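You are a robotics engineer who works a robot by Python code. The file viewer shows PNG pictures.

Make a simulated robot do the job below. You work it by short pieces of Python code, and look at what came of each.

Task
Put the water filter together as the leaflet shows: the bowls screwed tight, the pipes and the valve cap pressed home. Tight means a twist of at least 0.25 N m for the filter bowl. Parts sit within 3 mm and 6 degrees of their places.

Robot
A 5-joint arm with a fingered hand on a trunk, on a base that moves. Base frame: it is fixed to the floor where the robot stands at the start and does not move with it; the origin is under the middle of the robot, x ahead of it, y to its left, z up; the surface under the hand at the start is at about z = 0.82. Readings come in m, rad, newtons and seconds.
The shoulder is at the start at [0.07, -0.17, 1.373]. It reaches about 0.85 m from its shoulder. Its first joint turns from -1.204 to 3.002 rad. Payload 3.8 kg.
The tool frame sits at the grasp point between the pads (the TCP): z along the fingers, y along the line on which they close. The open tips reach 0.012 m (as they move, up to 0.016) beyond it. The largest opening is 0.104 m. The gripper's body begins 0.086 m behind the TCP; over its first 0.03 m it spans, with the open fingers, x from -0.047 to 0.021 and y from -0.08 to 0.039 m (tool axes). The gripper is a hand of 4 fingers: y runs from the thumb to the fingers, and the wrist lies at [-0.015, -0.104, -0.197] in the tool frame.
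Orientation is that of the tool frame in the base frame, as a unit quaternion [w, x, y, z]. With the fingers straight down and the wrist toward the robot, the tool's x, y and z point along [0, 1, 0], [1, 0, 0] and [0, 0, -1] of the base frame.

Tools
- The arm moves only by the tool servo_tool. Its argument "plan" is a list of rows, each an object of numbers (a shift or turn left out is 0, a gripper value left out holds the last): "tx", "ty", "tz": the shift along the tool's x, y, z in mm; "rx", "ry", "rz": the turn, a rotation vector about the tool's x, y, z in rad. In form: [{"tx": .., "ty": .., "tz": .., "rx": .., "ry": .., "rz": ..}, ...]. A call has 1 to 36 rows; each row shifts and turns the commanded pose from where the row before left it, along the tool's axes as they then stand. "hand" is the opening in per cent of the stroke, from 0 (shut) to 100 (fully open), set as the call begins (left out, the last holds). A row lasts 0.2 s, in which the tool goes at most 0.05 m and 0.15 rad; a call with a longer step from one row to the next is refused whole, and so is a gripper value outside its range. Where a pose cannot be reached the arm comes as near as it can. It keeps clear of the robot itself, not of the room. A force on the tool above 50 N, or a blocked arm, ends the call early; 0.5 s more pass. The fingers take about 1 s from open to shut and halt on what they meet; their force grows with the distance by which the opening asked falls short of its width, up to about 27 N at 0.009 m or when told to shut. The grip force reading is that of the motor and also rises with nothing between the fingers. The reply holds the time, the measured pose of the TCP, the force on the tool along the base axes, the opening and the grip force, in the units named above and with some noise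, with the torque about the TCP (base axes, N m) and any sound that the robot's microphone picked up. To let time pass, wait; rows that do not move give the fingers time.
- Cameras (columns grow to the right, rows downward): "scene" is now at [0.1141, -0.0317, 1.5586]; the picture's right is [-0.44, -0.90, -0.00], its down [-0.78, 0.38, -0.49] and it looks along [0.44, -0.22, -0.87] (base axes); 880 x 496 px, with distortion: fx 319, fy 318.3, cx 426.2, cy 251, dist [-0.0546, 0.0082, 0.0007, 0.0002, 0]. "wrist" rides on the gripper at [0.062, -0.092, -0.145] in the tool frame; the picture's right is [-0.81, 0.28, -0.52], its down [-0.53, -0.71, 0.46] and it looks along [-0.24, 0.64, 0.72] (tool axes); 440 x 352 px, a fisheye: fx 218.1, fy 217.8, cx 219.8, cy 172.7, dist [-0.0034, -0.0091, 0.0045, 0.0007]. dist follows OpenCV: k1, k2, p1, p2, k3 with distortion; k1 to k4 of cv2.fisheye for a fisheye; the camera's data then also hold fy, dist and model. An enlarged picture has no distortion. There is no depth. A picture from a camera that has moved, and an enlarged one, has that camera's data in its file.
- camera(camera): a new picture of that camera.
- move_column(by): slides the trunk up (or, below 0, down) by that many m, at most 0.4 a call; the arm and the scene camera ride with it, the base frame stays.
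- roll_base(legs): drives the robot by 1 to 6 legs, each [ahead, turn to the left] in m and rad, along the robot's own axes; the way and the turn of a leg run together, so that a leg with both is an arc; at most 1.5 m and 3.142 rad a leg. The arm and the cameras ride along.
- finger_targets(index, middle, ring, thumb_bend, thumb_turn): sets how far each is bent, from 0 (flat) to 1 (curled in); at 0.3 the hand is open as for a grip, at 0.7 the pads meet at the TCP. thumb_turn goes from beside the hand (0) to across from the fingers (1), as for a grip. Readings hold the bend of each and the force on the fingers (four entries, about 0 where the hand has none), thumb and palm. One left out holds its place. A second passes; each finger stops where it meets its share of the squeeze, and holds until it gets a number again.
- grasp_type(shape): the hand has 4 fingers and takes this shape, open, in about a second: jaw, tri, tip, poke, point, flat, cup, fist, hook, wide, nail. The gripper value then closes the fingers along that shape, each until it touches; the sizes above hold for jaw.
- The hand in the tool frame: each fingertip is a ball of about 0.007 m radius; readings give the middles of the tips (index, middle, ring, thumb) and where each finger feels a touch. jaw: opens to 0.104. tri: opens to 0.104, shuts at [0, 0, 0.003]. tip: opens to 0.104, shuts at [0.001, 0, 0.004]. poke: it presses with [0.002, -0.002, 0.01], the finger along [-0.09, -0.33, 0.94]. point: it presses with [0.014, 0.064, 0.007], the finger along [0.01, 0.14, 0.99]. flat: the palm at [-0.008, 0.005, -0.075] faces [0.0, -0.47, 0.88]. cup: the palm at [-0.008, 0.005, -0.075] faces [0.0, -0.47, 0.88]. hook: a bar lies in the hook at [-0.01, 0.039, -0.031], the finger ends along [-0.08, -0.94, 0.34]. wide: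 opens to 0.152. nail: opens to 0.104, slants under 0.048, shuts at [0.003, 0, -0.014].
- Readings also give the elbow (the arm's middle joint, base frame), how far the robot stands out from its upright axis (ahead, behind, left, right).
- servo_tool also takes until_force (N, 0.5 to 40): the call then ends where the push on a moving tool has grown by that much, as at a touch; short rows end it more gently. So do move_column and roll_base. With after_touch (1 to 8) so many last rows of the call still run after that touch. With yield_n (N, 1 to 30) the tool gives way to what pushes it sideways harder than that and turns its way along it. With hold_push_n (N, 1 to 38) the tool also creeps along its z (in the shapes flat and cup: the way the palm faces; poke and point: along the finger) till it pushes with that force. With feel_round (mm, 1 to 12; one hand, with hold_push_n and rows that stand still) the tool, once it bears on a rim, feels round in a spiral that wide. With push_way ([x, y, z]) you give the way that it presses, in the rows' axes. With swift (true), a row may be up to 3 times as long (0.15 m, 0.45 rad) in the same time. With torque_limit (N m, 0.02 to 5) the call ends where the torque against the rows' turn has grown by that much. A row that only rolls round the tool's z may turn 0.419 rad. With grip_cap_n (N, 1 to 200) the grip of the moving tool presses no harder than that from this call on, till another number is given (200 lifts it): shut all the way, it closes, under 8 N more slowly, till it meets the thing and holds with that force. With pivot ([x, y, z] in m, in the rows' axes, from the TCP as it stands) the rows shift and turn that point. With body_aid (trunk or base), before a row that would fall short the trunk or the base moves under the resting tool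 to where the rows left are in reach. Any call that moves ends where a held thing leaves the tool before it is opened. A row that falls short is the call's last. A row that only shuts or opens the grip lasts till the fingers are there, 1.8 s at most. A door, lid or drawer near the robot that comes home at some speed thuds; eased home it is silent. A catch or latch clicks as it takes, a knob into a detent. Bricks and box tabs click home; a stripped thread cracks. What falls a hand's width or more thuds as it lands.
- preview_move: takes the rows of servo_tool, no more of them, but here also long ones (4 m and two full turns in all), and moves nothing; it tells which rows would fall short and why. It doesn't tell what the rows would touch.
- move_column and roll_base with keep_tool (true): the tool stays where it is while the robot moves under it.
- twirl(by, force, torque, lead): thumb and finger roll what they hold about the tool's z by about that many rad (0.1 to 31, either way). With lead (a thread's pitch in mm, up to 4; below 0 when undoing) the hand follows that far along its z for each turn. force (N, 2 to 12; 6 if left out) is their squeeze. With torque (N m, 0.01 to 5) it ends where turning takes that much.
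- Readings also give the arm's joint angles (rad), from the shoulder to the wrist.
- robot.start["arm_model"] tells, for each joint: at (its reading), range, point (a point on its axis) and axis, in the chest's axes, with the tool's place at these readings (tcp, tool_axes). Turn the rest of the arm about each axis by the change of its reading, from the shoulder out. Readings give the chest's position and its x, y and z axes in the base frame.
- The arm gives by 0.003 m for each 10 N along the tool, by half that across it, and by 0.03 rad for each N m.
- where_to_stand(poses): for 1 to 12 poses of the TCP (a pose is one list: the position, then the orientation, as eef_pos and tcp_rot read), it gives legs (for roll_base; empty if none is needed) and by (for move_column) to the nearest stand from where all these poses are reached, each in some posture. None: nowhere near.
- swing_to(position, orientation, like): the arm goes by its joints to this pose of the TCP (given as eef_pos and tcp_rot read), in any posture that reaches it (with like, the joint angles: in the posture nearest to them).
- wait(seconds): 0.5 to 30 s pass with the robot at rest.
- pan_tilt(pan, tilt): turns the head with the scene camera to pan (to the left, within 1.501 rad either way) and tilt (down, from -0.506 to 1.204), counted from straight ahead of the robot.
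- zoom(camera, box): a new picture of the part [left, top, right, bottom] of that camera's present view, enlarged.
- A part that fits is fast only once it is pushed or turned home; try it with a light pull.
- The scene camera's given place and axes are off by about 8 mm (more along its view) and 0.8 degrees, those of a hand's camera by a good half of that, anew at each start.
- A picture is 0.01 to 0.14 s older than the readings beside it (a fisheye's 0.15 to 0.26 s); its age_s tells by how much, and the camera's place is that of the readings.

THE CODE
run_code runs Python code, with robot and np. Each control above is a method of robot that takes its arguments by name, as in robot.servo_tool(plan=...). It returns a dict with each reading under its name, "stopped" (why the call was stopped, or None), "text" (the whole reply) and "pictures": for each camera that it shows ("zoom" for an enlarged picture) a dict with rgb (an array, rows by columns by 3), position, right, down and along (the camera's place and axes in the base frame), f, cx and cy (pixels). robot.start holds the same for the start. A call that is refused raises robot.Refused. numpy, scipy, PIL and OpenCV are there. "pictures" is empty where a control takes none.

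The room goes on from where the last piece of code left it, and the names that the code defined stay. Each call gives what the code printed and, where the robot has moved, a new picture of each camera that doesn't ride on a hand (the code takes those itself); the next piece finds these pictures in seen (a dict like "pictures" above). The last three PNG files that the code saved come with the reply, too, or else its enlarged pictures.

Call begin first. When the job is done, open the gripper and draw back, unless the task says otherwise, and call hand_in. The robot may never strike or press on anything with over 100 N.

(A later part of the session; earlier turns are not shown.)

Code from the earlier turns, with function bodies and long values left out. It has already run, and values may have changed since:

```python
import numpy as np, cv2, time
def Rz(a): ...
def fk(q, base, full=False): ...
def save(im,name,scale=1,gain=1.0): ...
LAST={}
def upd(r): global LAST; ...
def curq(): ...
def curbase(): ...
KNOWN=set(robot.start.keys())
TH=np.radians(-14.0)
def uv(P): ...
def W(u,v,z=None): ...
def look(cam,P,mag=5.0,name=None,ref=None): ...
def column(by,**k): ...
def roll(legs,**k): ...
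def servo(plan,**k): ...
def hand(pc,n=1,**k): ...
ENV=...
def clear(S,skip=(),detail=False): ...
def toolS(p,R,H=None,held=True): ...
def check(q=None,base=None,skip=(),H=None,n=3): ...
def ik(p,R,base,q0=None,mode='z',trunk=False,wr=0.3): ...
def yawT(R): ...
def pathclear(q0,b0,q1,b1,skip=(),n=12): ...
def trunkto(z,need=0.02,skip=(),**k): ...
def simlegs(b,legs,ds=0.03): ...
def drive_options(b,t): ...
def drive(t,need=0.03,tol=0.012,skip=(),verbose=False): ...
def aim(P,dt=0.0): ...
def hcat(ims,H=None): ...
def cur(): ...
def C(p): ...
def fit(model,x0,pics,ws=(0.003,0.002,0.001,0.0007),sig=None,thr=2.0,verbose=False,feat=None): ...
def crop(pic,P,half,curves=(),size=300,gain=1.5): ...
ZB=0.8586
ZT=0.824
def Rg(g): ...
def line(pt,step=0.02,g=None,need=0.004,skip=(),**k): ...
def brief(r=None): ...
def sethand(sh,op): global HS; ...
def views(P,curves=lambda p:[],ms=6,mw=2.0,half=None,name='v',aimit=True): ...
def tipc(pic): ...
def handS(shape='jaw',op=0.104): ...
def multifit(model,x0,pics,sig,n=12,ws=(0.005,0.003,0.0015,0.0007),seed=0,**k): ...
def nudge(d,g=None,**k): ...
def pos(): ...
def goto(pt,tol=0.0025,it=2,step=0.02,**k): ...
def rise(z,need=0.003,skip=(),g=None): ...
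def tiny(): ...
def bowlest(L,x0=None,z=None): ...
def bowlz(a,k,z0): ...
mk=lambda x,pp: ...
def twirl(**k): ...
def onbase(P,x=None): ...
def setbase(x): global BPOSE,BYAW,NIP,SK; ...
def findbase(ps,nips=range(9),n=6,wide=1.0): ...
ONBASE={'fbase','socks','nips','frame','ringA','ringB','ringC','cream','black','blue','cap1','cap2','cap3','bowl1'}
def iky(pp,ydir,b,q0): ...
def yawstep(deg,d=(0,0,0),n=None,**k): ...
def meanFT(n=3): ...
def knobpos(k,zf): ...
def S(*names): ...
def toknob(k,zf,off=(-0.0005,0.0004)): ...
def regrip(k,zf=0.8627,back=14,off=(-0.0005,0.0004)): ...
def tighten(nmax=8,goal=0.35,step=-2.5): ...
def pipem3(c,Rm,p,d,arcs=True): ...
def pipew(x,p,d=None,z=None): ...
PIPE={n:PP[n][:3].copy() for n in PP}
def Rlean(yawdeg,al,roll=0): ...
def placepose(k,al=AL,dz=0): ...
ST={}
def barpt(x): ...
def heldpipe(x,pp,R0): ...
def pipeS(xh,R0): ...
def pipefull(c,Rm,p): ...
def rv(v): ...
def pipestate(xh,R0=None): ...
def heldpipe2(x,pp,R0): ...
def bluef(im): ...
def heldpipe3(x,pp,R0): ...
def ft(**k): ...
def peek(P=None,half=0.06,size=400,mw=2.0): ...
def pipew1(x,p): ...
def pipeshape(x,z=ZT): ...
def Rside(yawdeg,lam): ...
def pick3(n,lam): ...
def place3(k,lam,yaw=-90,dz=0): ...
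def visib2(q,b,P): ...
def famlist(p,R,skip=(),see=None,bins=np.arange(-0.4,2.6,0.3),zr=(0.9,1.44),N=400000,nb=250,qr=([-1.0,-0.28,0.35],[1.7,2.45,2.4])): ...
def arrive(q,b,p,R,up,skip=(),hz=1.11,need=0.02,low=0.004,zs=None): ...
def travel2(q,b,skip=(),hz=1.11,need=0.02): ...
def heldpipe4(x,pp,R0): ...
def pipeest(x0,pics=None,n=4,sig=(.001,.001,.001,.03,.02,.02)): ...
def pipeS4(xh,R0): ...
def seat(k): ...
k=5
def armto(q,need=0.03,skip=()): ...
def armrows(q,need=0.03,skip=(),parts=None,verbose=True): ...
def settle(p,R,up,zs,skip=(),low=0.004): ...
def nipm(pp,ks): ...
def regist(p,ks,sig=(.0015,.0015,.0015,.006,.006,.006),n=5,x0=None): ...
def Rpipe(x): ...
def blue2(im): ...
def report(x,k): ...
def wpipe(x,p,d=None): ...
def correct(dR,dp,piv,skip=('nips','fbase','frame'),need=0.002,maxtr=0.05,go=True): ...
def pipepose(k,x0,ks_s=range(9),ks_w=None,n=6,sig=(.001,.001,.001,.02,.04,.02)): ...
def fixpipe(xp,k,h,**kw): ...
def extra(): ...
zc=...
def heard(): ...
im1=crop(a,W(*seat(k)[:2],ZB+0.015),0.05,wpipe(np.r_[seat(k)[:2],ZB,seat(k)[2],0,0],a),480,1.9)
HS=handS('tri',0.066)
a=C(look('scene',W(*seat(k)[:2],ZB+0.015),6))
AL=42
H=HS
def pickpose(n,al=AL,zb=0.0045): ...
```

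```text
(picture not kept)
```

```python
for nn_,idx,tg in (('pipe3',0,[(0.44,0.275),(0.52,0.25),(0.55,0.21)]),('pipe3',1,[(0.44,0.275),(0.52,0.25),(0.55,0.21)]),('pipe1',1,[(0.68,0.24),(0.64,0.22),(0.60,0.22)])):
    p,R=pickpose(nn_); sc,q,b,_,_=ST[nn_][idx]
    for t in tg:
        qq=q.copy()
        for s_ in np.linspace(0,1,8): qq,e=ik(p+(W(*t,p[2])-p)*s_,R,b,qq)
        print(nn_,idx,t,qq.round(2),'%.4f'%e,'pipe yaw %.1f'%(yawT(fk(qq,b)[1])-90),check(qq,b,(nn_,'table'),n=1))
tiny()
```

```text
pipe3 0 (0.44, 0.275) [-0.28  1.03  0.73  1.01  0.99] 0.0000 pipe yaw 14.9 {'hand': [('rails', 0.0153)], 'arm': [('rails', 0.0669), ('valve', 0.0697)], 'body': [('wallL', 0.264)]}
pipe3 0 (0.52, 0.25) [-0.14  1.01  0.41  1.07  1.02] 0.0000 pipe yaw 1.9 {'hand': [('rails', 0.0352)], 'arm': [('spout', 0.0596), ('trayrim', 0.0768)], 'body': [('wallL', 0.264)]}
pipe3 0 (0.55, 0.21) [-0.09  1.    0.2   1.18  1.03] 0.0000 pipe yaw -2.8 {'hand': [('valve', 0.0535)], 'arm': [('trayrim', 0.057), ('bowl1', 0.0639)], 'body': [('wallL', 0.264)]}
pipe3 1 (0.44, 0.275) [-0.22  1.25  0.69  0.97  1.24] 0.0000 pipe yaw 22.8 {'hand': [('rails', 0.0157)], 'arm': [('bowl1', 0.0391), ('cap3', 0.0541)], 'body': [('counter', 0.191)]}
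pipe3 1 (0.52, 0.25) [-0.15  1.24  0.44  1.01  1.26] 0.0000 pipe yaw 11.2 {'hand': [('rails', 0.0372)], 'arm': [('bowl1', 0.0321), ('spout', 0.0438)], 'body': [('counter', 0.191)]}
pipe3 1 (0.55, 0.21) [-0.14  1.23  0.27  1.15  1.25] 0.0000 pipe yaw 9.6 {'hand': [('spout', 0.046)], 'arm': [('bowl1', 0.0188), ('cap3', 0.0314)], 'body': [('counter', 0.191)]}
pipe1 1 (0.68, 0.24) [-0.33  1.43  0.41  1.78  1.26] 0.0000 pipe yaw 30.2 {'hand': [('spout', 0.0463)], 'arm': [('spout', 0.0382), ('trayrim', 0.0531)], 'body': [('wallL', 0.1016)]}
pipe1 1 (0.64, 0.22) [-0.42  1.45  0.47  1.94  1.18] 0.0000 pipe yaw 43.5 {'hand': [('spout', 0.048)], 'arm': [('spout', 0.038), ('trayrim', 0.0539)], 'body': [('wallL', 0.1016)]}
pipe1 1 (0.6, 0.22) [-0.51  1.5   0.63  1.99  1.09] 0.0016 pipe yaw 56.2 {'hand': [('spout', 0.0463)], 'arm': [('spout', 0.0448), ('trayrim', 0.0571)], 'body': [('wallL', 0.1016)]}
at 1376 s; pictures: a.png
```

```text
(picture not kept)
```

```python
def armto(q,need=0.03,skip=()): return armrows(q,need,skip,verbose=False)
n='pipe3'; p,R=pickpose(n); sc,q,b,_,_=ST[n][0]
w=W(np.cos(PIPE[n][2]+np.pi/2),np.sin(PIPE[n][2]+np.pi/2),0)
bb=b.copy(); bb[:2]-=w[:2]*0.03
travel2(q,bb,hz=1.10,need=0.025); brief()
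roll([[0.03-0.004,0]]); brief()
settle(p-w*0.004,R,0.04,b[3],low=0.004); aim(p)
def barcheck(n):
    a,bw=views(p,ms=6,mw=2.2,aimit=False)
    xw=multifit(lambda x,pp:pipew(x,pp),PIPE[n],[bw],[.001,.001,.03],n=4,ws=(0.003,0.0015,0.0007)); print('wrist',(xw-PIPE[n])*[1e3,1e3,57.3],fit.info)
    xs=multifit(lambda x,pp:pipew(x,pp),PIPE[n],[a],[.001,.001,.03],n=4,ws=(0.002,0.001,0.0006)); print('scene',(xs-PIPE[n])*[1e3,1e3,57.3],fit.info)
    P,Rc=cur(); print('bar in tool (scene)',Rc.T@(barpt(xs)-P),'(wrist)',Rc.T@(barpt(xw)-P))
    return xs,xw,hcat([crop(a,p+[0,0,0.01],0.06,pipew(xs,a)+tipc(a),520,2.2),crop(bw,p+[0,0,0.01],0.06,pipew(xw,bw)+tipc(bw),520,2.0)])
PD=np.array([0.0087,0.024,0.0063,0.0398])
xs,xw,im=barcheck(n); save(im,'a.png')
```

```text
stop: None | uvz [0.4157 0.3252 1.0548] zT [-0.069  0.666 -0.742] yaw 95.9 F [0.2, 0.4, -0.4] T [-0.02, 0.01, -0.03] op 0.0293 g 0.0 ff [0.1, 0.1, 0.0, 0.1, 0.0] q [-0.19  0.98  0.96  0.6   0.98] u -0.126 v -0.202 hd 96.3 z 1.469
stop: None | uvz [0.4109 0.353  1.0551] zT [-0.069  0.665 -0.744] yaw 95.9 F [0.1, 0.4, -0.2] T [0.0, -0.03, -0.03] op 0.0293 g 0.1 ff [0.1, 0.0, 0.1, 0.1, 0.0] q [-0.19  0.98  0.96  0.6   0.98] u -0.128 v -0.171 hd 96.3 z 1.469
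fixyaw [-0.18  0.97  0.94  0.61  0.97] u -0.127 v -0.175 hd 96.4 z 1.282 err 0.0000 {'hand': [('pipe3', 0.0017), ('rails', 0.0115)], 'arm': [('valve', 0.0392), ('elbow', 0.0474)], 'body': [('table', 0.1649)]}
stop: None | uvz [0.4133 0.3519 0.907 ] zT [-0.063  0.666 -0.744] yaw 95.4 F [0.5, -1.1, -0.3] T [-0.04, 0.0, 0.02] op 0.0293 g 0.1 ff [0.0, 0.0, 0.0, 0.0, 0.0] q [-0.18  0.97  0.95  0.6   0.97] u -0.128 v -0.174 hd 96.4 z 1.321
wrist [1.93   3.4814 0.5889] inl 0.63 med 0.23mm
scene [-0.4289 -0.5815 -0.1155] inl 0.84 med 0.12mm
bar in tool (scene) [ 0.0027 -0.0224  0.0355] (wrist) [-0.     -0.0196  0.0381]
at 1398 s; pictures: scene, a.png
```

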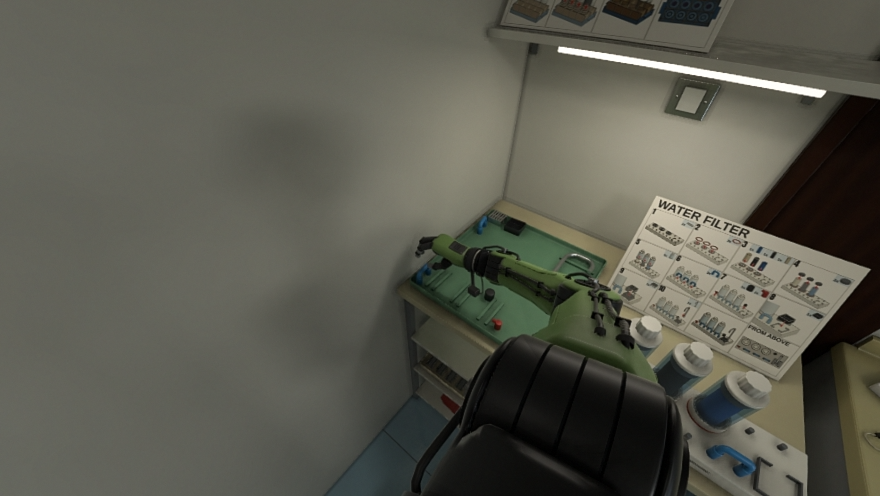

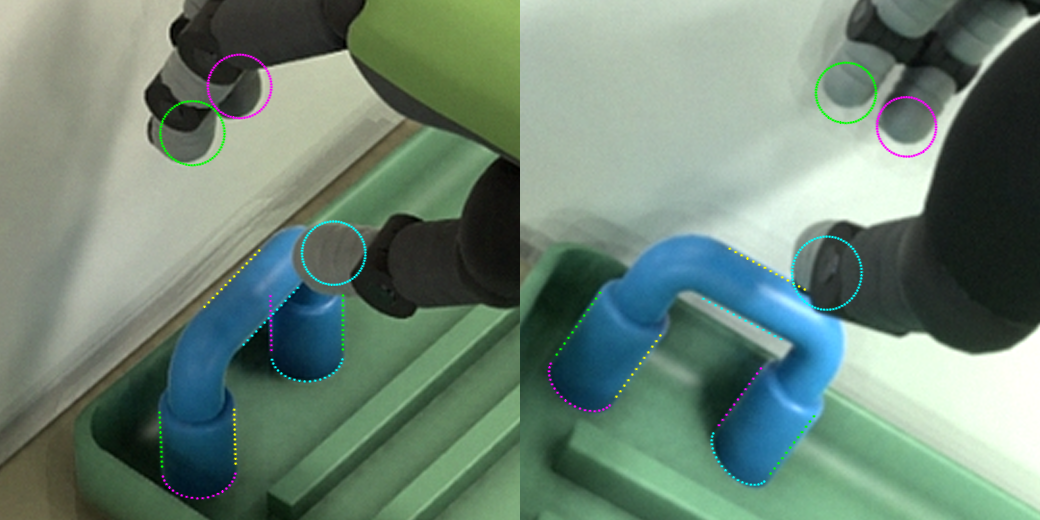

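```python
column(p[2]-cur()[0][2],until_force=2); brief()
xs,xw,im1=barcheck(n)
P,Rc=cur(); bt=0.5*(Rc.T@(barpt(xs)-P)+Rc.T@(barpt(xw)-P)); print(bt)
save(im1,'a.png')
```

```text
stop: None | uvz [0.4144 0.3522 0.87  ] zT [-0.061  0.666 -0.744] yaw 95.5 F [0.4, 0.1, -0.1] T [0.0, 0.0, 0.0] op 0.0293 g 0.1 ff [0.1, 0.0, 0.0, 0.0, 0.0] q [-0.18  0.97  0.94  0.61  0.97] u -0.128 v -0.174 hd 96.4 z 1.285
wrist [1.9796 4.4659 0.4942] inl 0.51 med 0.19mm
scene [-0.7534 -0.7769 -0.0972] inl 0.66 med 0.18mm
bar in tool (scene) [0.0029 0.0003 0.0086] (wrist) [-0.0003  0.004   0.0119]
[0.0013 0.0021 0.0103]
at 1401 s; pictures: scene, a.png
```

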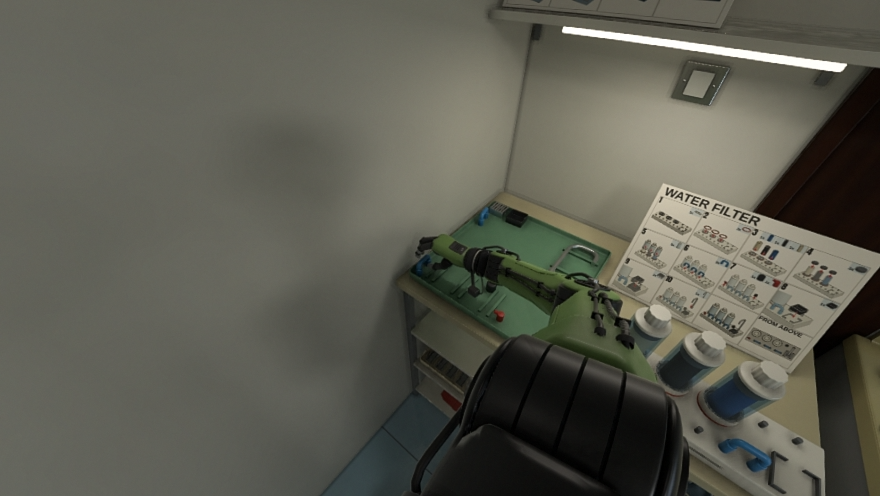

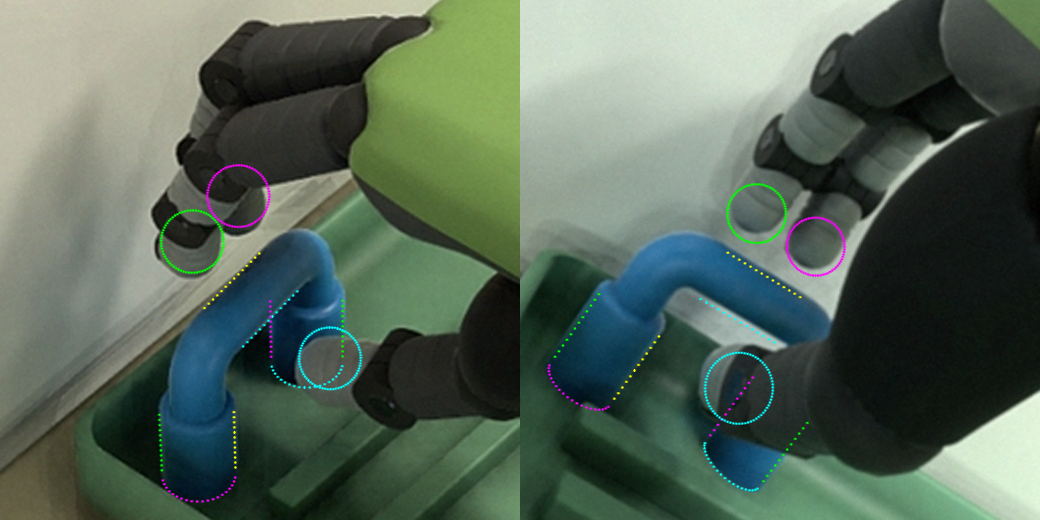

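```python
nudge(uv(Rc@[0.0018,0.0015,0.0028]),until_force=2); brief()
servo([{}]*8,hand=0,grip_cap_n=3); brief(); print(LAST['fingertips'])
upd(robot.wait(seconds=1)); brief()
xs,xw,im1=barcheck(n); save(im1,'a.png')
```

```text
stop: None | uvz [0.4123 0.3552 0.8675] zT [-0.062  0.666 -0.744] yaw 95.3 F [0.0, -1.2, -0.3] T [-0.04, -0.07, 0.01] op 0.0293 g 0.0 ff [0.1, 0.1, 0.0, 0.0, 0.1] q [-0.18  0.97  0.96  0.59  0.98] u -0.127 v -0.175 hd 96.4 z 1.281
stop: None | uvz [0.4121 0.3553 0.8677] zT [-0.062  0.669 -0.741] yaw 95.2 F [0.16, 0.01, 0.58] T [0.02, 0.01, -0.01] op 0.0116 g 3.0 ff [2.2, 0.7, 0.0, 0.0, 2.3] q [-0.18  0.97  0.96  0.59  0.98] u -0.127 v -0.175 hd 96.4 z 1.281
    touch [[0.0089, 0.0053, 0.0043], [-0.009, 0.0061, 0.0031], None, [0.0001, -0.0065, 0.0041]]
[[0.0091, 0.0111, 0.004], [-0.0086, 0.0122, 0.0037], [-0.0251, -0.0062, -0.0607], [0.0005, -0.0128, 0.002]]
stop: None | uvz [0.4121 0.3553 0.8677] zT [-0.062  0.669 -0.741] yaw 95.2 F [0.17, -0.22, 0.9] T [0.04, 0.04, 0.0] op 0.0115 g 2.6 ff [2.3, 0.8, 0.1, 0.1, 2.3] q [-0.18  0.97  0.96  0.59  0.98] u -0.127 v -0.175 hd 96.4 z 1.281
    touch [[0.0089, 0.005, 0.0038], [-0.0087, 0.0057, 0.0038], None, [0.0002, -0.0073, 0.0041]]
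wrist [ 1.834   6.0119 -1.2603] inl 0.48 med 0.31mm
scene [-0.4691 -1.1361  2.0638] inl 0.55 med 0.24mm
bar in tool (scene) [ 0.0007 -0.0009  0.0044] (wrist) [-0.0022  0.0042  0.0091]
at 1405 s; pictures: scene, a.png
```

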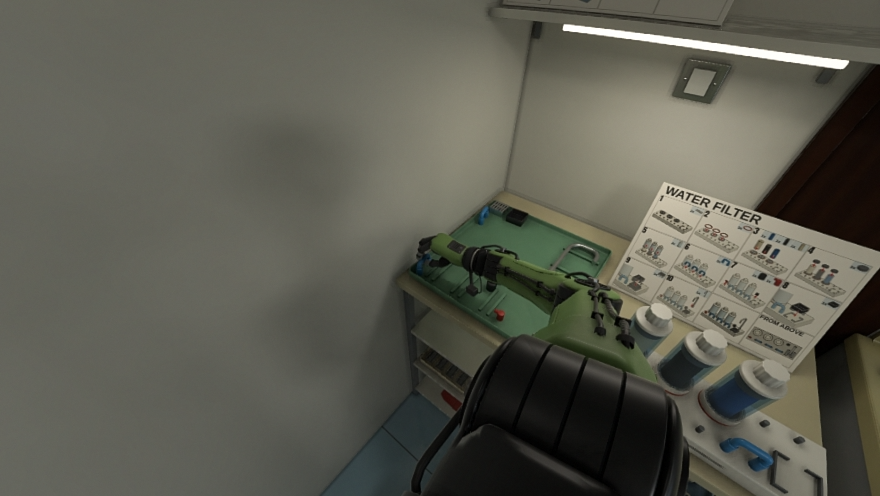

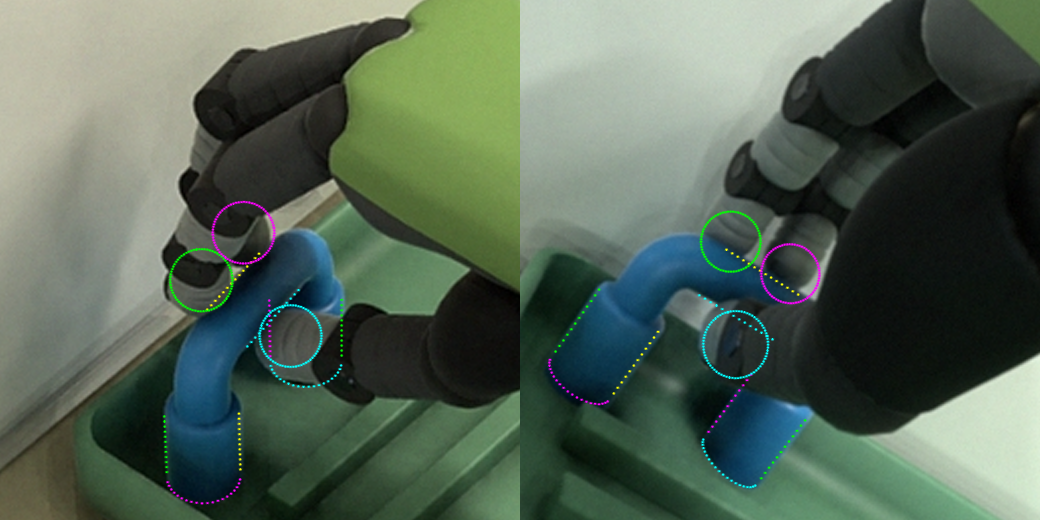

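```python
RB0=cur()[1].T@Rz(TH+PIPE[n][2]); zpick=curbase()[3]
column(0.003); brief(); upd(robot.wait(seconds=2)); brief()
a,bw,im=peek(size=420); save(np.hstack([im[:420],im[420:]]),'a.png')
```

```text
stop: None | uvz [0.4128 0.3551 0.8717] zT [-0.062  0.667 -0.742] yaw 95.3 F [-0.2, 0.4, -0.1] T [0.0, 0.01, 0.0] op 0.0115 g 2.8 ff [1.7, 0.8, 0.0, 0.0, 2.5] q [-0.18  0.97  0.96  0.59  0.98] u -0.125 v -0.174 hd 96.4 z 1.284
    touch [[0.0088, 0.0042, 0.0047], [-0.009, 0.0063, 0.0039], None, [0.0005, -0.0068, 0.0036]]
stop: None | uvz [0.4129 0.3551 0.8717] zT [-0.062  0.667 -0.742] yaw 95.3 F [0.11, 0.09, -0.16] T [-0.04, 0.01, 0.01] op 0.0115 g 3.1 ff [1.7, 0.8, 0.0, 0.0, 2.5] q [-0.18  0.97  0.96  0.59  0.98] u -0.125 v -0.174 hd 96.4 z 1.284
    touch [[0.0096, 0.0047, 0.005], [-0.0086, 0.0063, 0.0039], None, [0.0, -0.007, 0.0042]]
at 1408 s; pictures: scene, a.png
```

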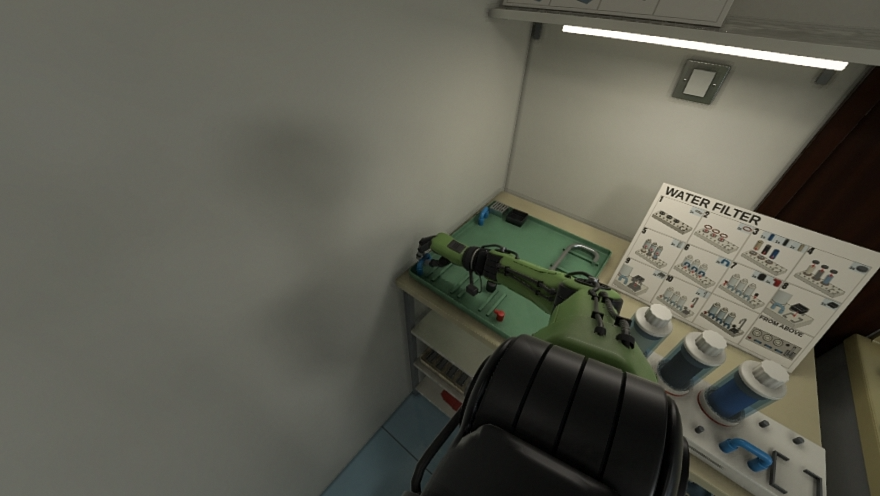

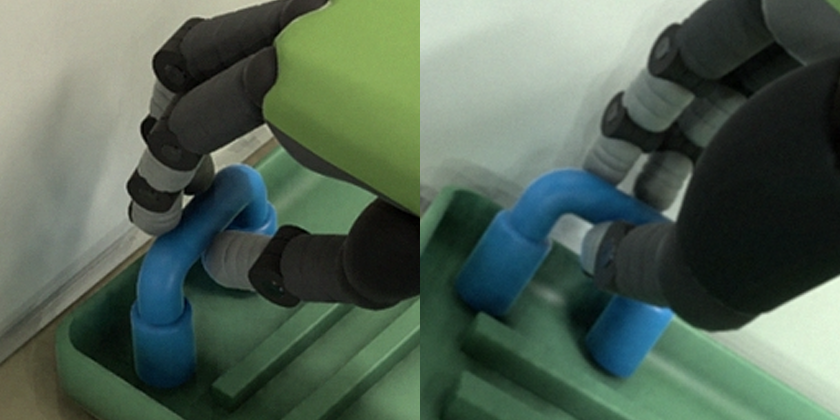

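```python
del ENV[n]; HS=handS('tri',0.012)
g=cur()[1].T@[0,0,1.]; z0=pos()[2]
column(0.010); 
line(W(0.44,0.33,z0+0.010),g=g,step=0.008,need=0.003); line(W(0.495,0.272,z0+0.010),g=g,step=0.008,need=0.003); brief()
column(-0.010,until_force=1.5); brief()
a,bw,im=peek(size=420); save(np.hstack([im[:420],im[420:]]),'a.png')
```

```text
stop: None | uvz [0.4954 0.2719 0.8815] zT [-0.054  0.667 -0.743] yaw 94.5 F [0.0, -0.5, -0.2] T [0.0, 0.0, -0.02] op 0.0115 g 3.1 ff [1.6, 0.8, 0.0, 0.0, 2.5] q [-0.17  1.01  0.55  0.98  1.02] u -0.127 v -0.174 hd 96.4 z 1.297
    touch [[0.0089, 0.0051, 0.005], [-0.009, 0.0057, 0.0034], None, [0.0002, -0.0074, 0.0043]]
stop: None | uvz [0.497  0.272  0.8711] zT [-0.051  0.667 -0.743] yaw 94.4 F [-0.5, 0.6, 0.2] T [-0.04, -0.01, -0.01] op 0.0115 g 2.8 ff [1.6, 0.8, 0.0, 0.0, 2.5] q [-0.17  1.01  0.55  0.98  1.02] u -0.127 v -0.174 hd 96.4 z 1.288
    touch [[0.0093, 0.0052, 0.0047], [-0.0093, 0.0061, 0.0041], None, [0.0001, -0.0068, 0.0035]]
at 1414 s; pictures: scene, a.png
```

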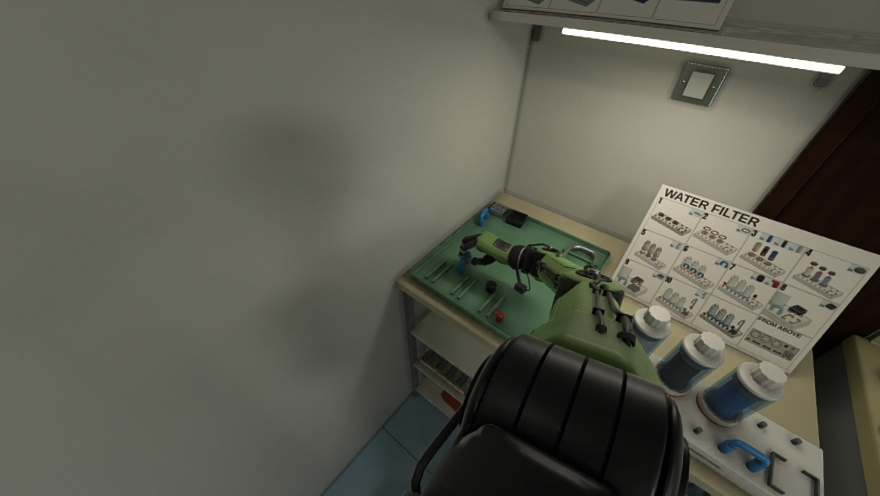

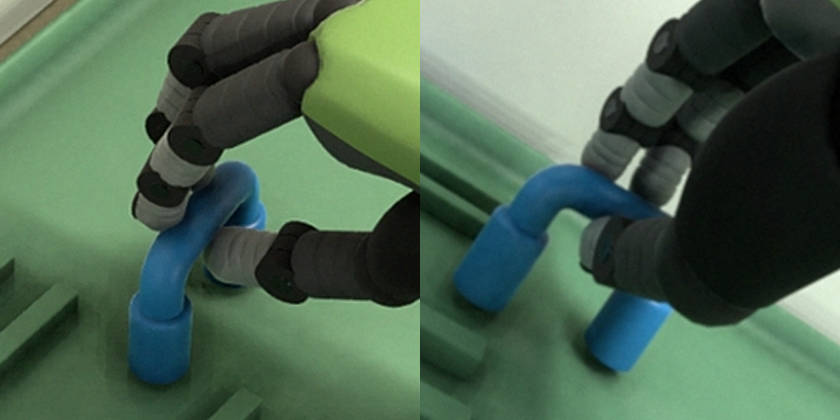

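```python
def setdown(n,op=33):
    global HS
    for i in range(5):
        column(-0.001 if i else -0.002); F,T=meanFT(1); print(pos()[2].round(4),F,LAST['finger forces'][:5])
        if F[2]>0.55: break
    P,Rc=cur(); x0=np.r_[uv(P+Rc@[0,0,0.004])[:2],np.radians(yawT(Rc)-90)]
    hand(op,4); HS=handS('tri',op*0.00104)
    nudge(uv(-Rc[:,2]*0.012),step=0.006); column(0.06)
    a=C(look('scene',W(*x0[:2],0.845),6,n+'b'))
    xs=multifit(lambda x,pp:pipew(x,pp),x0,[a],[.002,.002,.05],n=8,ws=(0.003,0.0015,0.0006)); print(xs,np.degrees(xs[2]),fit.info); PIPE[n]=xs; ENV[n]=pipeshape(xs)
    return crop(a,W(*xs[:2],0.845),0.05,pipew(xs,a),400,2.0)
im=setdown(n); save(im,'a.png')
```

```text
0.8708 [-0.17 -0.17  0.14] [1.8, 0.5, 0.1, 0.0, 2.5]
0.87 [0.15 0.03 0.3 ] [1.7, 0.8, 0.0, 0.0, 2.5]
0.8679 [-0.19 -0.02  0.36] [2.0, 1.1, 0.0, 0.1, 2.5]
0.8679 [ 0.27 -0.1   0.59] [2.1, 1.1, 0.0, 0.0, 2.5]
[0.4961 0.2741 0.0894] 5.12157792626194 inl 0.90 med 0.06mm
at 1423 s; pictures: scene, a.png
```

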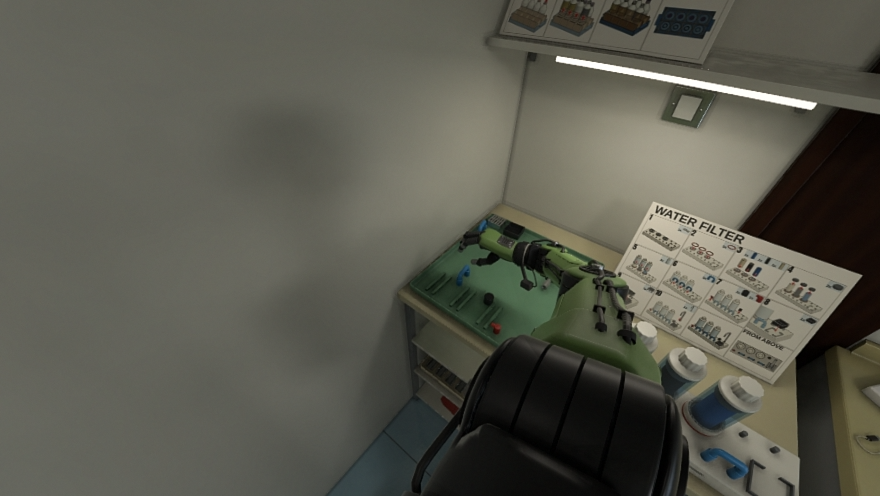

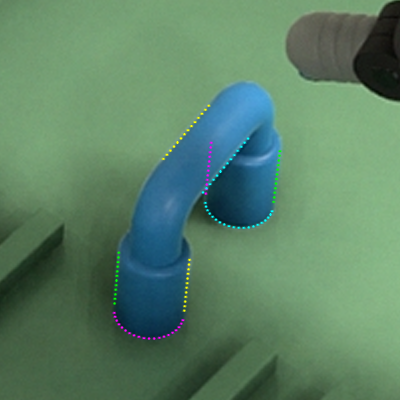

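```python
n='pipe1'; p,R=pickpose(n); sc,q,b,_,_=ST[n][1]; sethand('tri',0.029)
w=W(np.cos(PIPE[n][2]+np.pi/2),np.sin(PIPE[n][2]+np.pi/2),0)
rise(1.06)
bb=b.copy(); bb[:2]-=0.06*np.array([np.cos(b[2]),np.sin(b[2])])+W(0.004,0)
travel2(q,bb,hz=1.10,need=0.02); brief()
roll([[0.055,0]]); brief()
settle(p-w*0.004,R,0.04,b[3],low=0.004); aim(p)
xs,xw,im=barcheck(n); save(im,'a.png')
```

```text
Traceback (most recent call last):
  File "code211", line 5, in <module>
    travel2(q,bb,hz=1.10,need=0.02); brief()
    ~~~~~~~^^^^^^^^^^^^^^^^^^^^^^^^
RuntimeError: travel2: -0.044 -0.044
at 1426 s; pictures: scene
```

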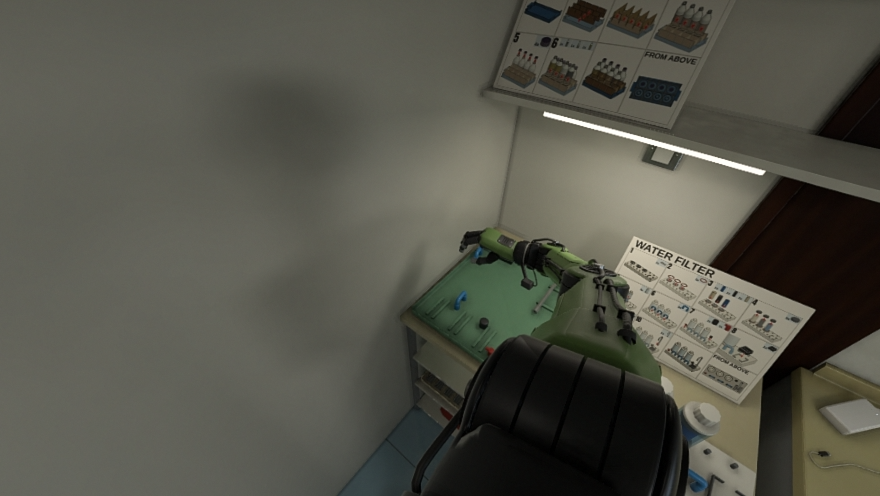

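```python
open('/workdir/lib42.py','w').write('''
import itertools
def travel2(q,b,skip=(),hz=1.11,need=0.02,go=True):
    z=fk(q,b)[0][2]; b1=np.array(b,float); b1[3]=min(1.47,b[3]+hz-z); res=[]
    def drv(qq,bb):
        best=-9
        for o in drive_options(bb,b1)[:8]:
            mm=min(min(c['hand'][0][1],c['arm'][0][1],c['body'][0][1]+0.01) for c in (check(qq,x,skip,n=1) for x in simlegs(bb,o,0.05)))
            best=max(best,mm)
            if mm>=need: break
        return best
    for order in ('TAD','ATD','TDA','ADT','DAT','DTA'):
        qq=curq(); bb=curbase(); mm=9
        for o in order:
            if o=='T':
                bn=bb.copy(); bn[3]=b1[3]; v=pathclear(qq,bb,qq,bn,skip)[0]+0.01; bb=bn
            elif o=='A': v=pathclear(qq,bb,q,bb,skip)[0]; qq=q
            else: v=drv(qq,bb); bb=np.r_[b1[:3],bb[3]]
            mm=min(mm,v)
            if mm<need: break
        res.append((order,round(mm,3)))
        if mm>=need:
            print('travel',order,'%.3f'%mm)
            if not go: return
            for o in order:
                if o=='T': trunkto(b1[3],need=0.002,skip=skip)
                elif o=='A': armto(q,need*0.7,skip)
                else: drive(b1,need=need*0.8,skip=skip)
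            return
    raise RuntimeError('travel2: %s'%res)
''')
exec(open('/workdir/lib42.py').read())
travel2(q,bb,hz=1.10,need=0.02); brief(); tiny()
```

```text
travel ATD 0.035
stop: None | uvz [0.7118 0.2855 1.1001] zT [-0.136  0.658 -0.741] yaw 101.6 F [1.6, 0.1, 0.3] T [0.0, -0.04, -0.02] op 0.0301 g 0.0 ff [0.1, 0.0, 0.1, 0.1, 0.1] q [-0.24  1.43  0.67  1.2   1.37] u 0.005 v -0.072 hd 84.6 z 1.299
at 1440 s; pictures: scene, a.png
```

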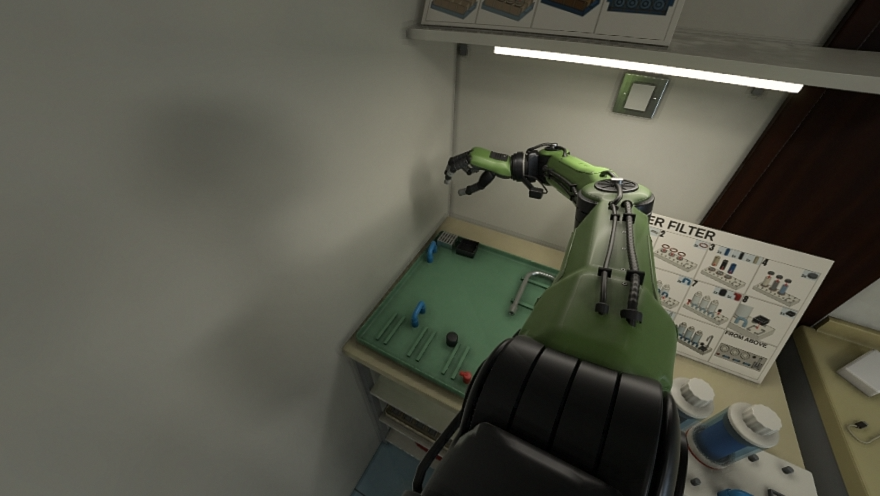

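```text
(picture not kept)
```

```python
roll([[0.055,0]]); brief()
settle(p-w*0.004,R,0.04,b[3],low=0.004); aim(p)
xs,xw,im0=barcheck(n)
column(p[2]-cur()[0][2],until_force=2); brief()
xs,xw,im=barcheck(n); save(im,'a.png')
```

```text
stop: None | uvz [0.7169 0.3395 1.1003] zT [-0.136  0.658 -0.741] yaw 101.6 F [-0.5, -0.2, 0.4] T [-0.02, -0.01, -0.02] op 0.0301 g 0.0 ff [0.0, 0.0, 0.0, 0.1, 0.1] q [-0.24  1.43  0.67  1.2   1.37] u 0.010 v -0.019 hd 84.6 z 1.300
Traceback (most recent call last):
  File "code213", line 2, in <module>
    settle(p-w*0.004,R,0.04,b[3],low=0.004); aim(p)
    ~~~~~~^^^^^^^^^^^^^^^^^^^^^^^^^^^^^^^^^
  File "code193", line 5, in settle
    if abs(wrap(b1[2]-curbase()[2]))>0.004: turnto(b1[2],skip=skip,need=low)
                                            ~~~~~~^^^^^^^^^^^^^^^^^^^^^^^^^^
RuntimeError: turn too close (-0.1273, ('hand', 'wallL', 'u 0.010 v -0.019 hd 97.6 z 1.300'))
at 1442 s; pictures: scene
```

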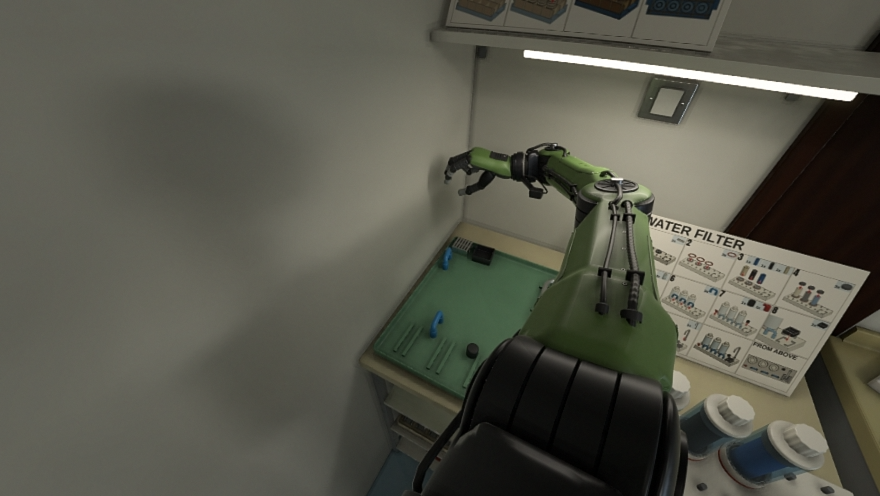

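```python
g=R.T@[0,0,1.]; pa=p-w*0.004
goto(np.r_[pa[:2],p[2]+curbase()[3]-b[3]],g=g,tol=0.0015,need=0.004); brief()
trunkto(curbase()[3]+p[2]+0.04-cur()[0][2],need=0.004); brief(); aim(p)
xs,xw,im0=barcheck(n)
print(pathclear(curq(),curbase(),curq(),curbase()-[0,0,0,0.04]))
column(p[2]-cur()[0][2],until_force=2); brief()
xs,xw,im=barcheck(n); save(im,'a.png')
```

```text
stop: None | uvz [0.7173 0.3447 1.1038] zT [-0.131  0.657 -0.742] yaw 101.0 F [-0.1, 0.1, 0.2] T [-0.01, -0.01, 0.03] op 0.0301 g 0.0 ff [0.0, 0.1, 0.0, 0.0, 0.1] q [-0.24  1.44  0.68  1.18  1.38] u 0.010 v -0.016 hd 84.6 z 1.302
stop: None | uvz [0.7182 0.346  0.9081] zT [-0.128  0.658 -0.742] yaw 100.9 F [-0.4, 0.0, 0.3] T [-0.03, 0.0, 0.01] op 0.0301 g 0.1 ff [0.1, 0.0, 0.0, 0.0, 0.0] q [-0.24  1.44  0.68  1.18  1.38] u 0.010 v -0.017 hd 84.6 z 1.104
wrist [ 1.3667  2.5722 -0.042 ] inl 0.72 med 0.23mm
scene [-0.2977 -0.6947 -0.4701] inl 0.72 med 0.08mm
bar in tool (scene) [ 0.0013 -0.0245  0.0379] (wrist) [-0.0009 -0.0224  0.0399]
(0.0043, ('hand', 'pipe1', 1.0))
stop: None | uvz [0.7177 0.3458 0.8652] zT [-0.128  0.658 -0.742] yaw 100.9 F [-0.3, 0.4, 0.9] T [-0.01, 0.05, 0.02] op 0.0301 g 0.2 ff [0.1, 0.0, 0.0, 0.0, 0.0] q [-0.24  1.44  0.68  1.18  1.38] u 0.010 v -0.016 hd 84.6 z 1.064
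wrist [0.7144 2.5081 0.1033] inl 0.58 med 0.19mm
scene [-0.2043 -0.6065 -0.2427] inl 0.78 med 0.09mm
bar in tool (scene) [0.001  0.0035 0.0051] (wrist) [-0.0005  0.0057  0.007 ]
at 1450 s; pictures: scene, a.png
```

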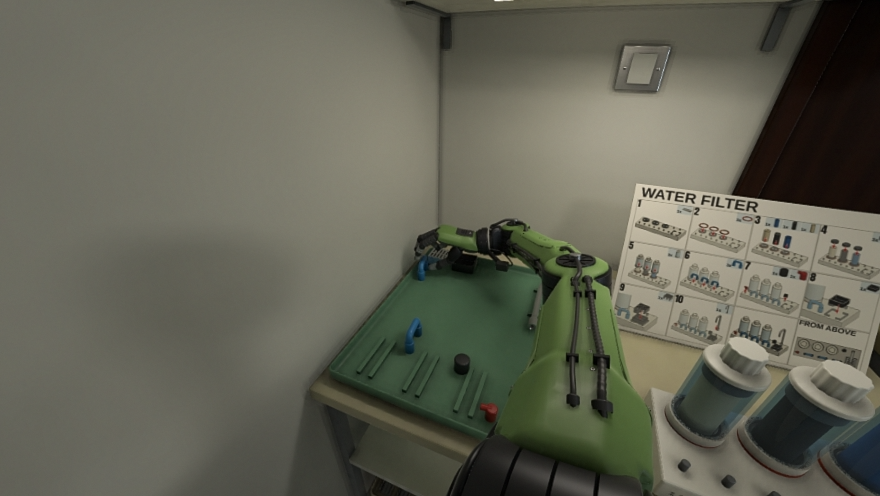

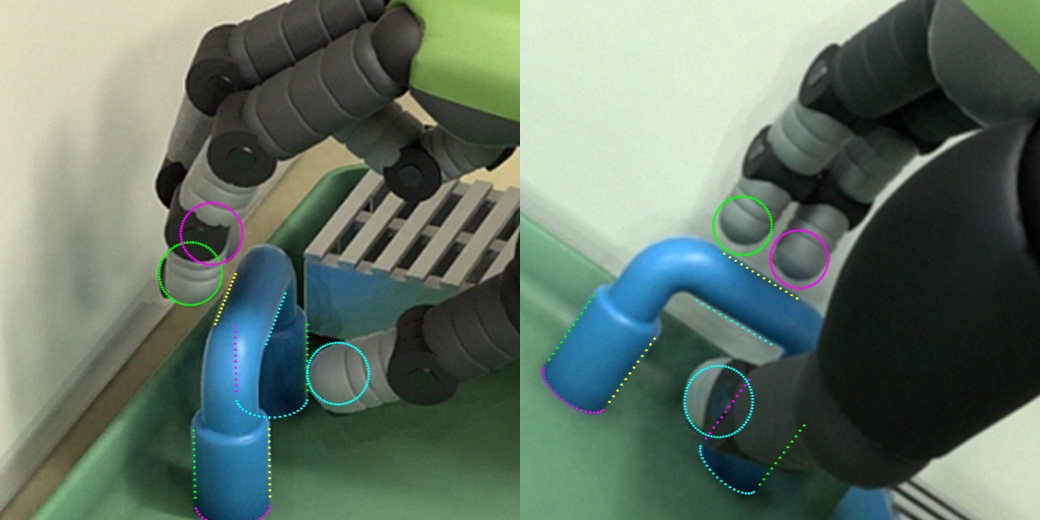

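```python
P,Rc=cur(); nudge(uv(Rc@[0.0003,0.0032,-0.0012]),until_force=2); brief()
servo([{}]*8,hand=0,grip_cap_n=3); brief()
tz=np.mean([t[2] for t in LAST['touch'] if t]); print(tz)
if 0.002<tz<0.0055 and LAST['opening']>0.0095:
    column(0.003); upd(robot.wait(seconds=2)); brief()
a,bw,im=peek(size=420); save(np.hstack([im[:420],im[420:]]),'a.png')
```

```text
stop: None | uvz [0.7165 0.3465 0.8685] zT [-0.133  0.656 -0.743] yaw 101.1 F [0.0, 1.2, 0.2] T [-0.03, 0.0, 0.01] op 0.0301 g 0.1 ff [0.0, 0.1, 0.0, 0.1, 0.1] q [-0.24  1.44  0.69  1.17  1.38] u 0.010 v -0.016 hd 84.6 z 1.064
stop: None | uvz [0.7164 0.3464 0.8685] zT [-0.128  0.658 -0.742] yaw 100.9 F [0.01, 0.17, 0.75] T [0.01, 0.02, 0.02] op 0.0102 g 2.5 ff [1.5, 2.2, 0.0, 0.0, 2.5] q [-0.24  1.44  0.69  1.17  1.38] u 0.010 v -0.016 hd 84.6 z 1.064
    touch [[0.008, 0.0072, 0.0053], [-0.0081, 0.0073, 0.0054], None, [0.0002, -0.0052, 0.0045]]
0.005066666666666667
stop: None | uvz [0.7178 0.3461 0.8714] zT [-0.131  0.657 -0.742] yaw 101.0 F [-0.14, -0.13, -0.18] T [-0.02, -0.03, 0.03] op 0.0102 g 2.9 ff [1.2, 1.7, 0.1, 0.1, 2.8] q [-0.24  1.44  0.68  1.18  1.39] u 0.010 v -0.016 hd 84.6 z 1.064
    touch [[0.008, 0.0069, 0.0049], [-0.0075, 0.0059, 0.0056], None, [0.0001, -0.0066, 0.0051]]
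at 1456 s; pictures: scene, a.png
```

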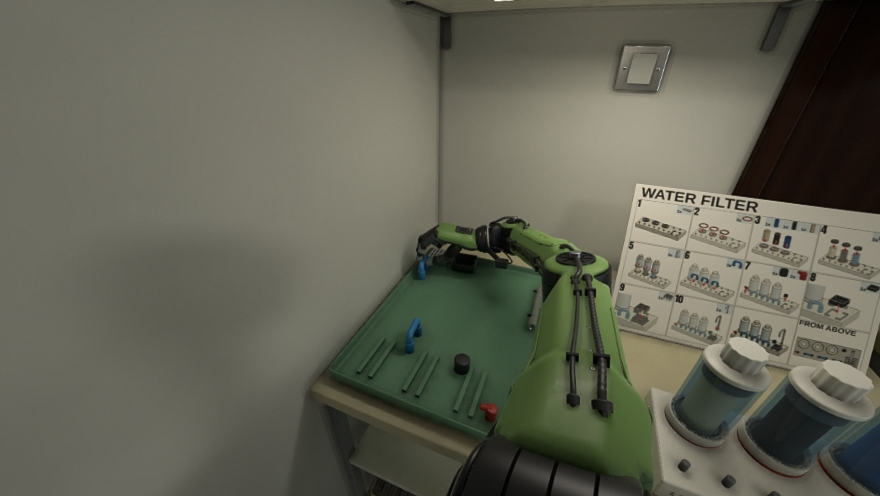

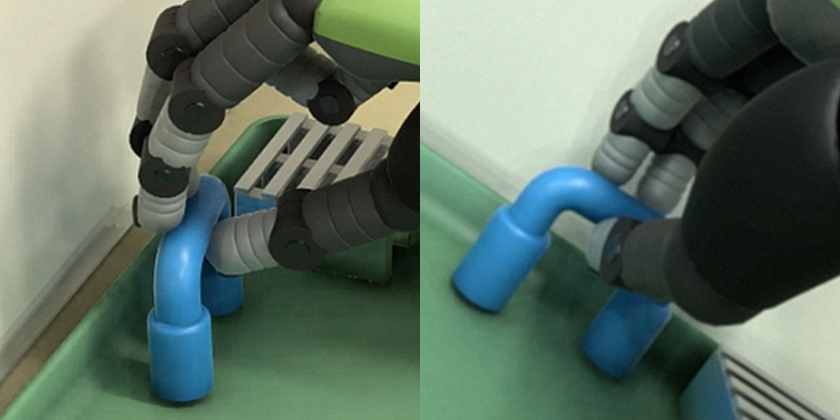

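```python
del ENV[n]; HS=handS('tri',0.012)
g=cur()[1].T@[0,0,1.]; z0=pos()[2]
line(W(0.69,0.33,z0+0.002),g=g,step=0.008,need=0.003); line(W(0.665,0.262,z0+0.002),g=g,step=0.008,need=0.003); brief()
column(-0.002)
im=setdown(n); save(im,'a.png')
```

```text
stop: None | uvz [0.6647 0.2631 0.8735] zT [-0.361  0.565 -0.741] yaw 122.6 F [-0.5, 1.0, -0.3] T [0.02, 0.02, -0.04] op 0.0102 g 3.1 ff [1.2, 1.5, 0.0, 0.0, 2.8] q [-0.33  1.46  0.52  1.7   1.28] u 0.010 v -0.016 hd 84.6 z 1.064
    touch [[0.0083, 0.0066, 0.0052], [-0.0075, 0.0064, 0.0049], None, [-0.0001, -0.0056, 0.0052]]
0.869 [ 0.02 -0.38  0.06] [1.0, 1.7, 0.0, 0.0, 2.7]
0.8696 [-0.04 -0.02  0.82] [1.5, 2.4, 0.1, 0.0, 2.8]
[0.6617 0.2659 0.5834] 33.42450482861059 inl 0.70 med 0.11mm
at 1467 s; pictures: scene, a.png
```

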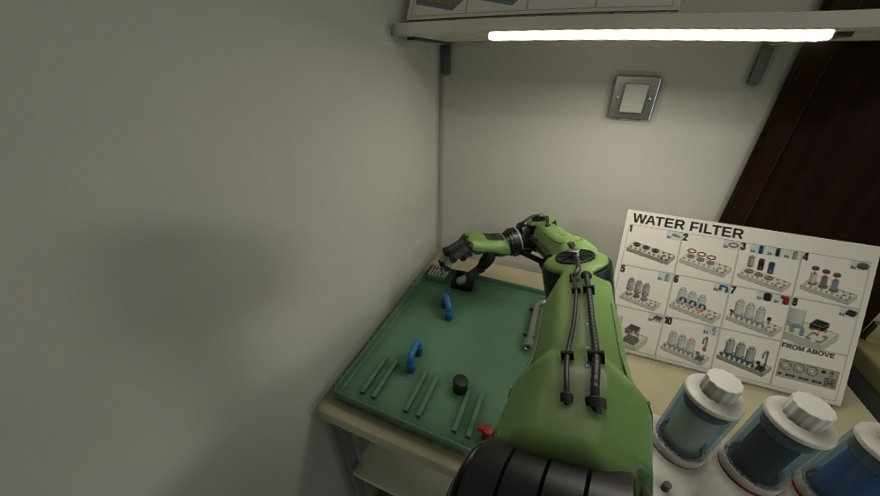

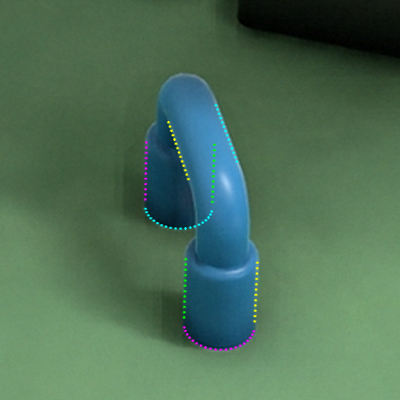

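```python
column(0.10)
def snap(tag,items):
    ims=[]
    for nm,P in items:
        aim(W(*P)); pp=look('scene',W(*P),6,tag+'_'+nm)
        ims.append(crop(C(pp),W(*P),0.075 if nm in('gd',) else 0.04,(),440,2.4))
    return hcat(ims)
save(snap('s1',[('gd',(0.79,0.30,0.84)),('valve',(0.4728,0.1692,0.836)),('elbow',(0.403,0.104,0.836))]),'a.png')
LAM=-12; H=handS('tri',0.071); HSs=HS; HS=H
for nn_ in ('pipe1','pipe3'):
    p,R=pick3(nn_,LAM); print(nn_,clear(toolS(p,R,H),(nn_,'table'),3)); ST[nn_]=famlist(p,R,(nn_,),[W(*PIPE[nn_][:2],0.83)],bins=np.arange(-0.3,1.2,0.2),zr=(0.95,1.3),N=200000,nb=150)
HS=HSs
```

```text
pipe1 [('drip', 0.0406), ('grate', 0.0566), ('trayrim', 0.0676)]
0 sc 2.60 [ 1.09  0.3   0.74 -1.19 -0.12] u -0.140 v 0.037 hd 43.0 z 1.116 ('elbow', 0.092) vis 0.014
1 sc 2.78 [ 1.06  0.38  0.72 -1.16 -0.04] u -0.134 v -0.013 hd 50.6 z 1.131 ('elbow', 0.0983) vis 0.011
2 sc 2.68 [ 1.02  0.5   0.75 -1.19  0.08] u -0.111 v -0.091 hd 62.1 z 1.130 ('elbow', 0.0942) vis 0.007
3 sc 2.48 [ 1.06  0.7   0.79 -1.36  0.19] u -0.066 v -0.203 hd 79.0 z 1.064 ('trayrim', 0.0631) vis -0.001
4 sc 2.31 [ 1.12  0.92  0.7  -1.4   0.26] u -0.018 v -0.297 hd 96.0 z 1.023 ('trayrim', 0.0611) vis -0.004
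pipe3 [('wallL', 0.0039), ('rails', 0.0176), ('valve', 0.0745)]
0 sc 2.13 [ 0.2   0.67  1.52 -1.61  1.03] u -0.124 v -0.012 hd 73.9 z 1.274 ('wallL', 0.0423) vis -0.001
1 sc 2.08 [ 0.65  0.76  0.99 -1.43  0.73] u -0.251 v -0.047 hd 74.5 z 1.189 ('wallL', 0.0423) vis -0.003
2 sc 1.90 [ 1.    1.02  0.81 -1.57  0.48] u -0.296 v -0.069 hd 84.1 z 1.014 ('wallL', 0.0423) vis -0.010
at 1472 s; pictures: scene, a.png
```

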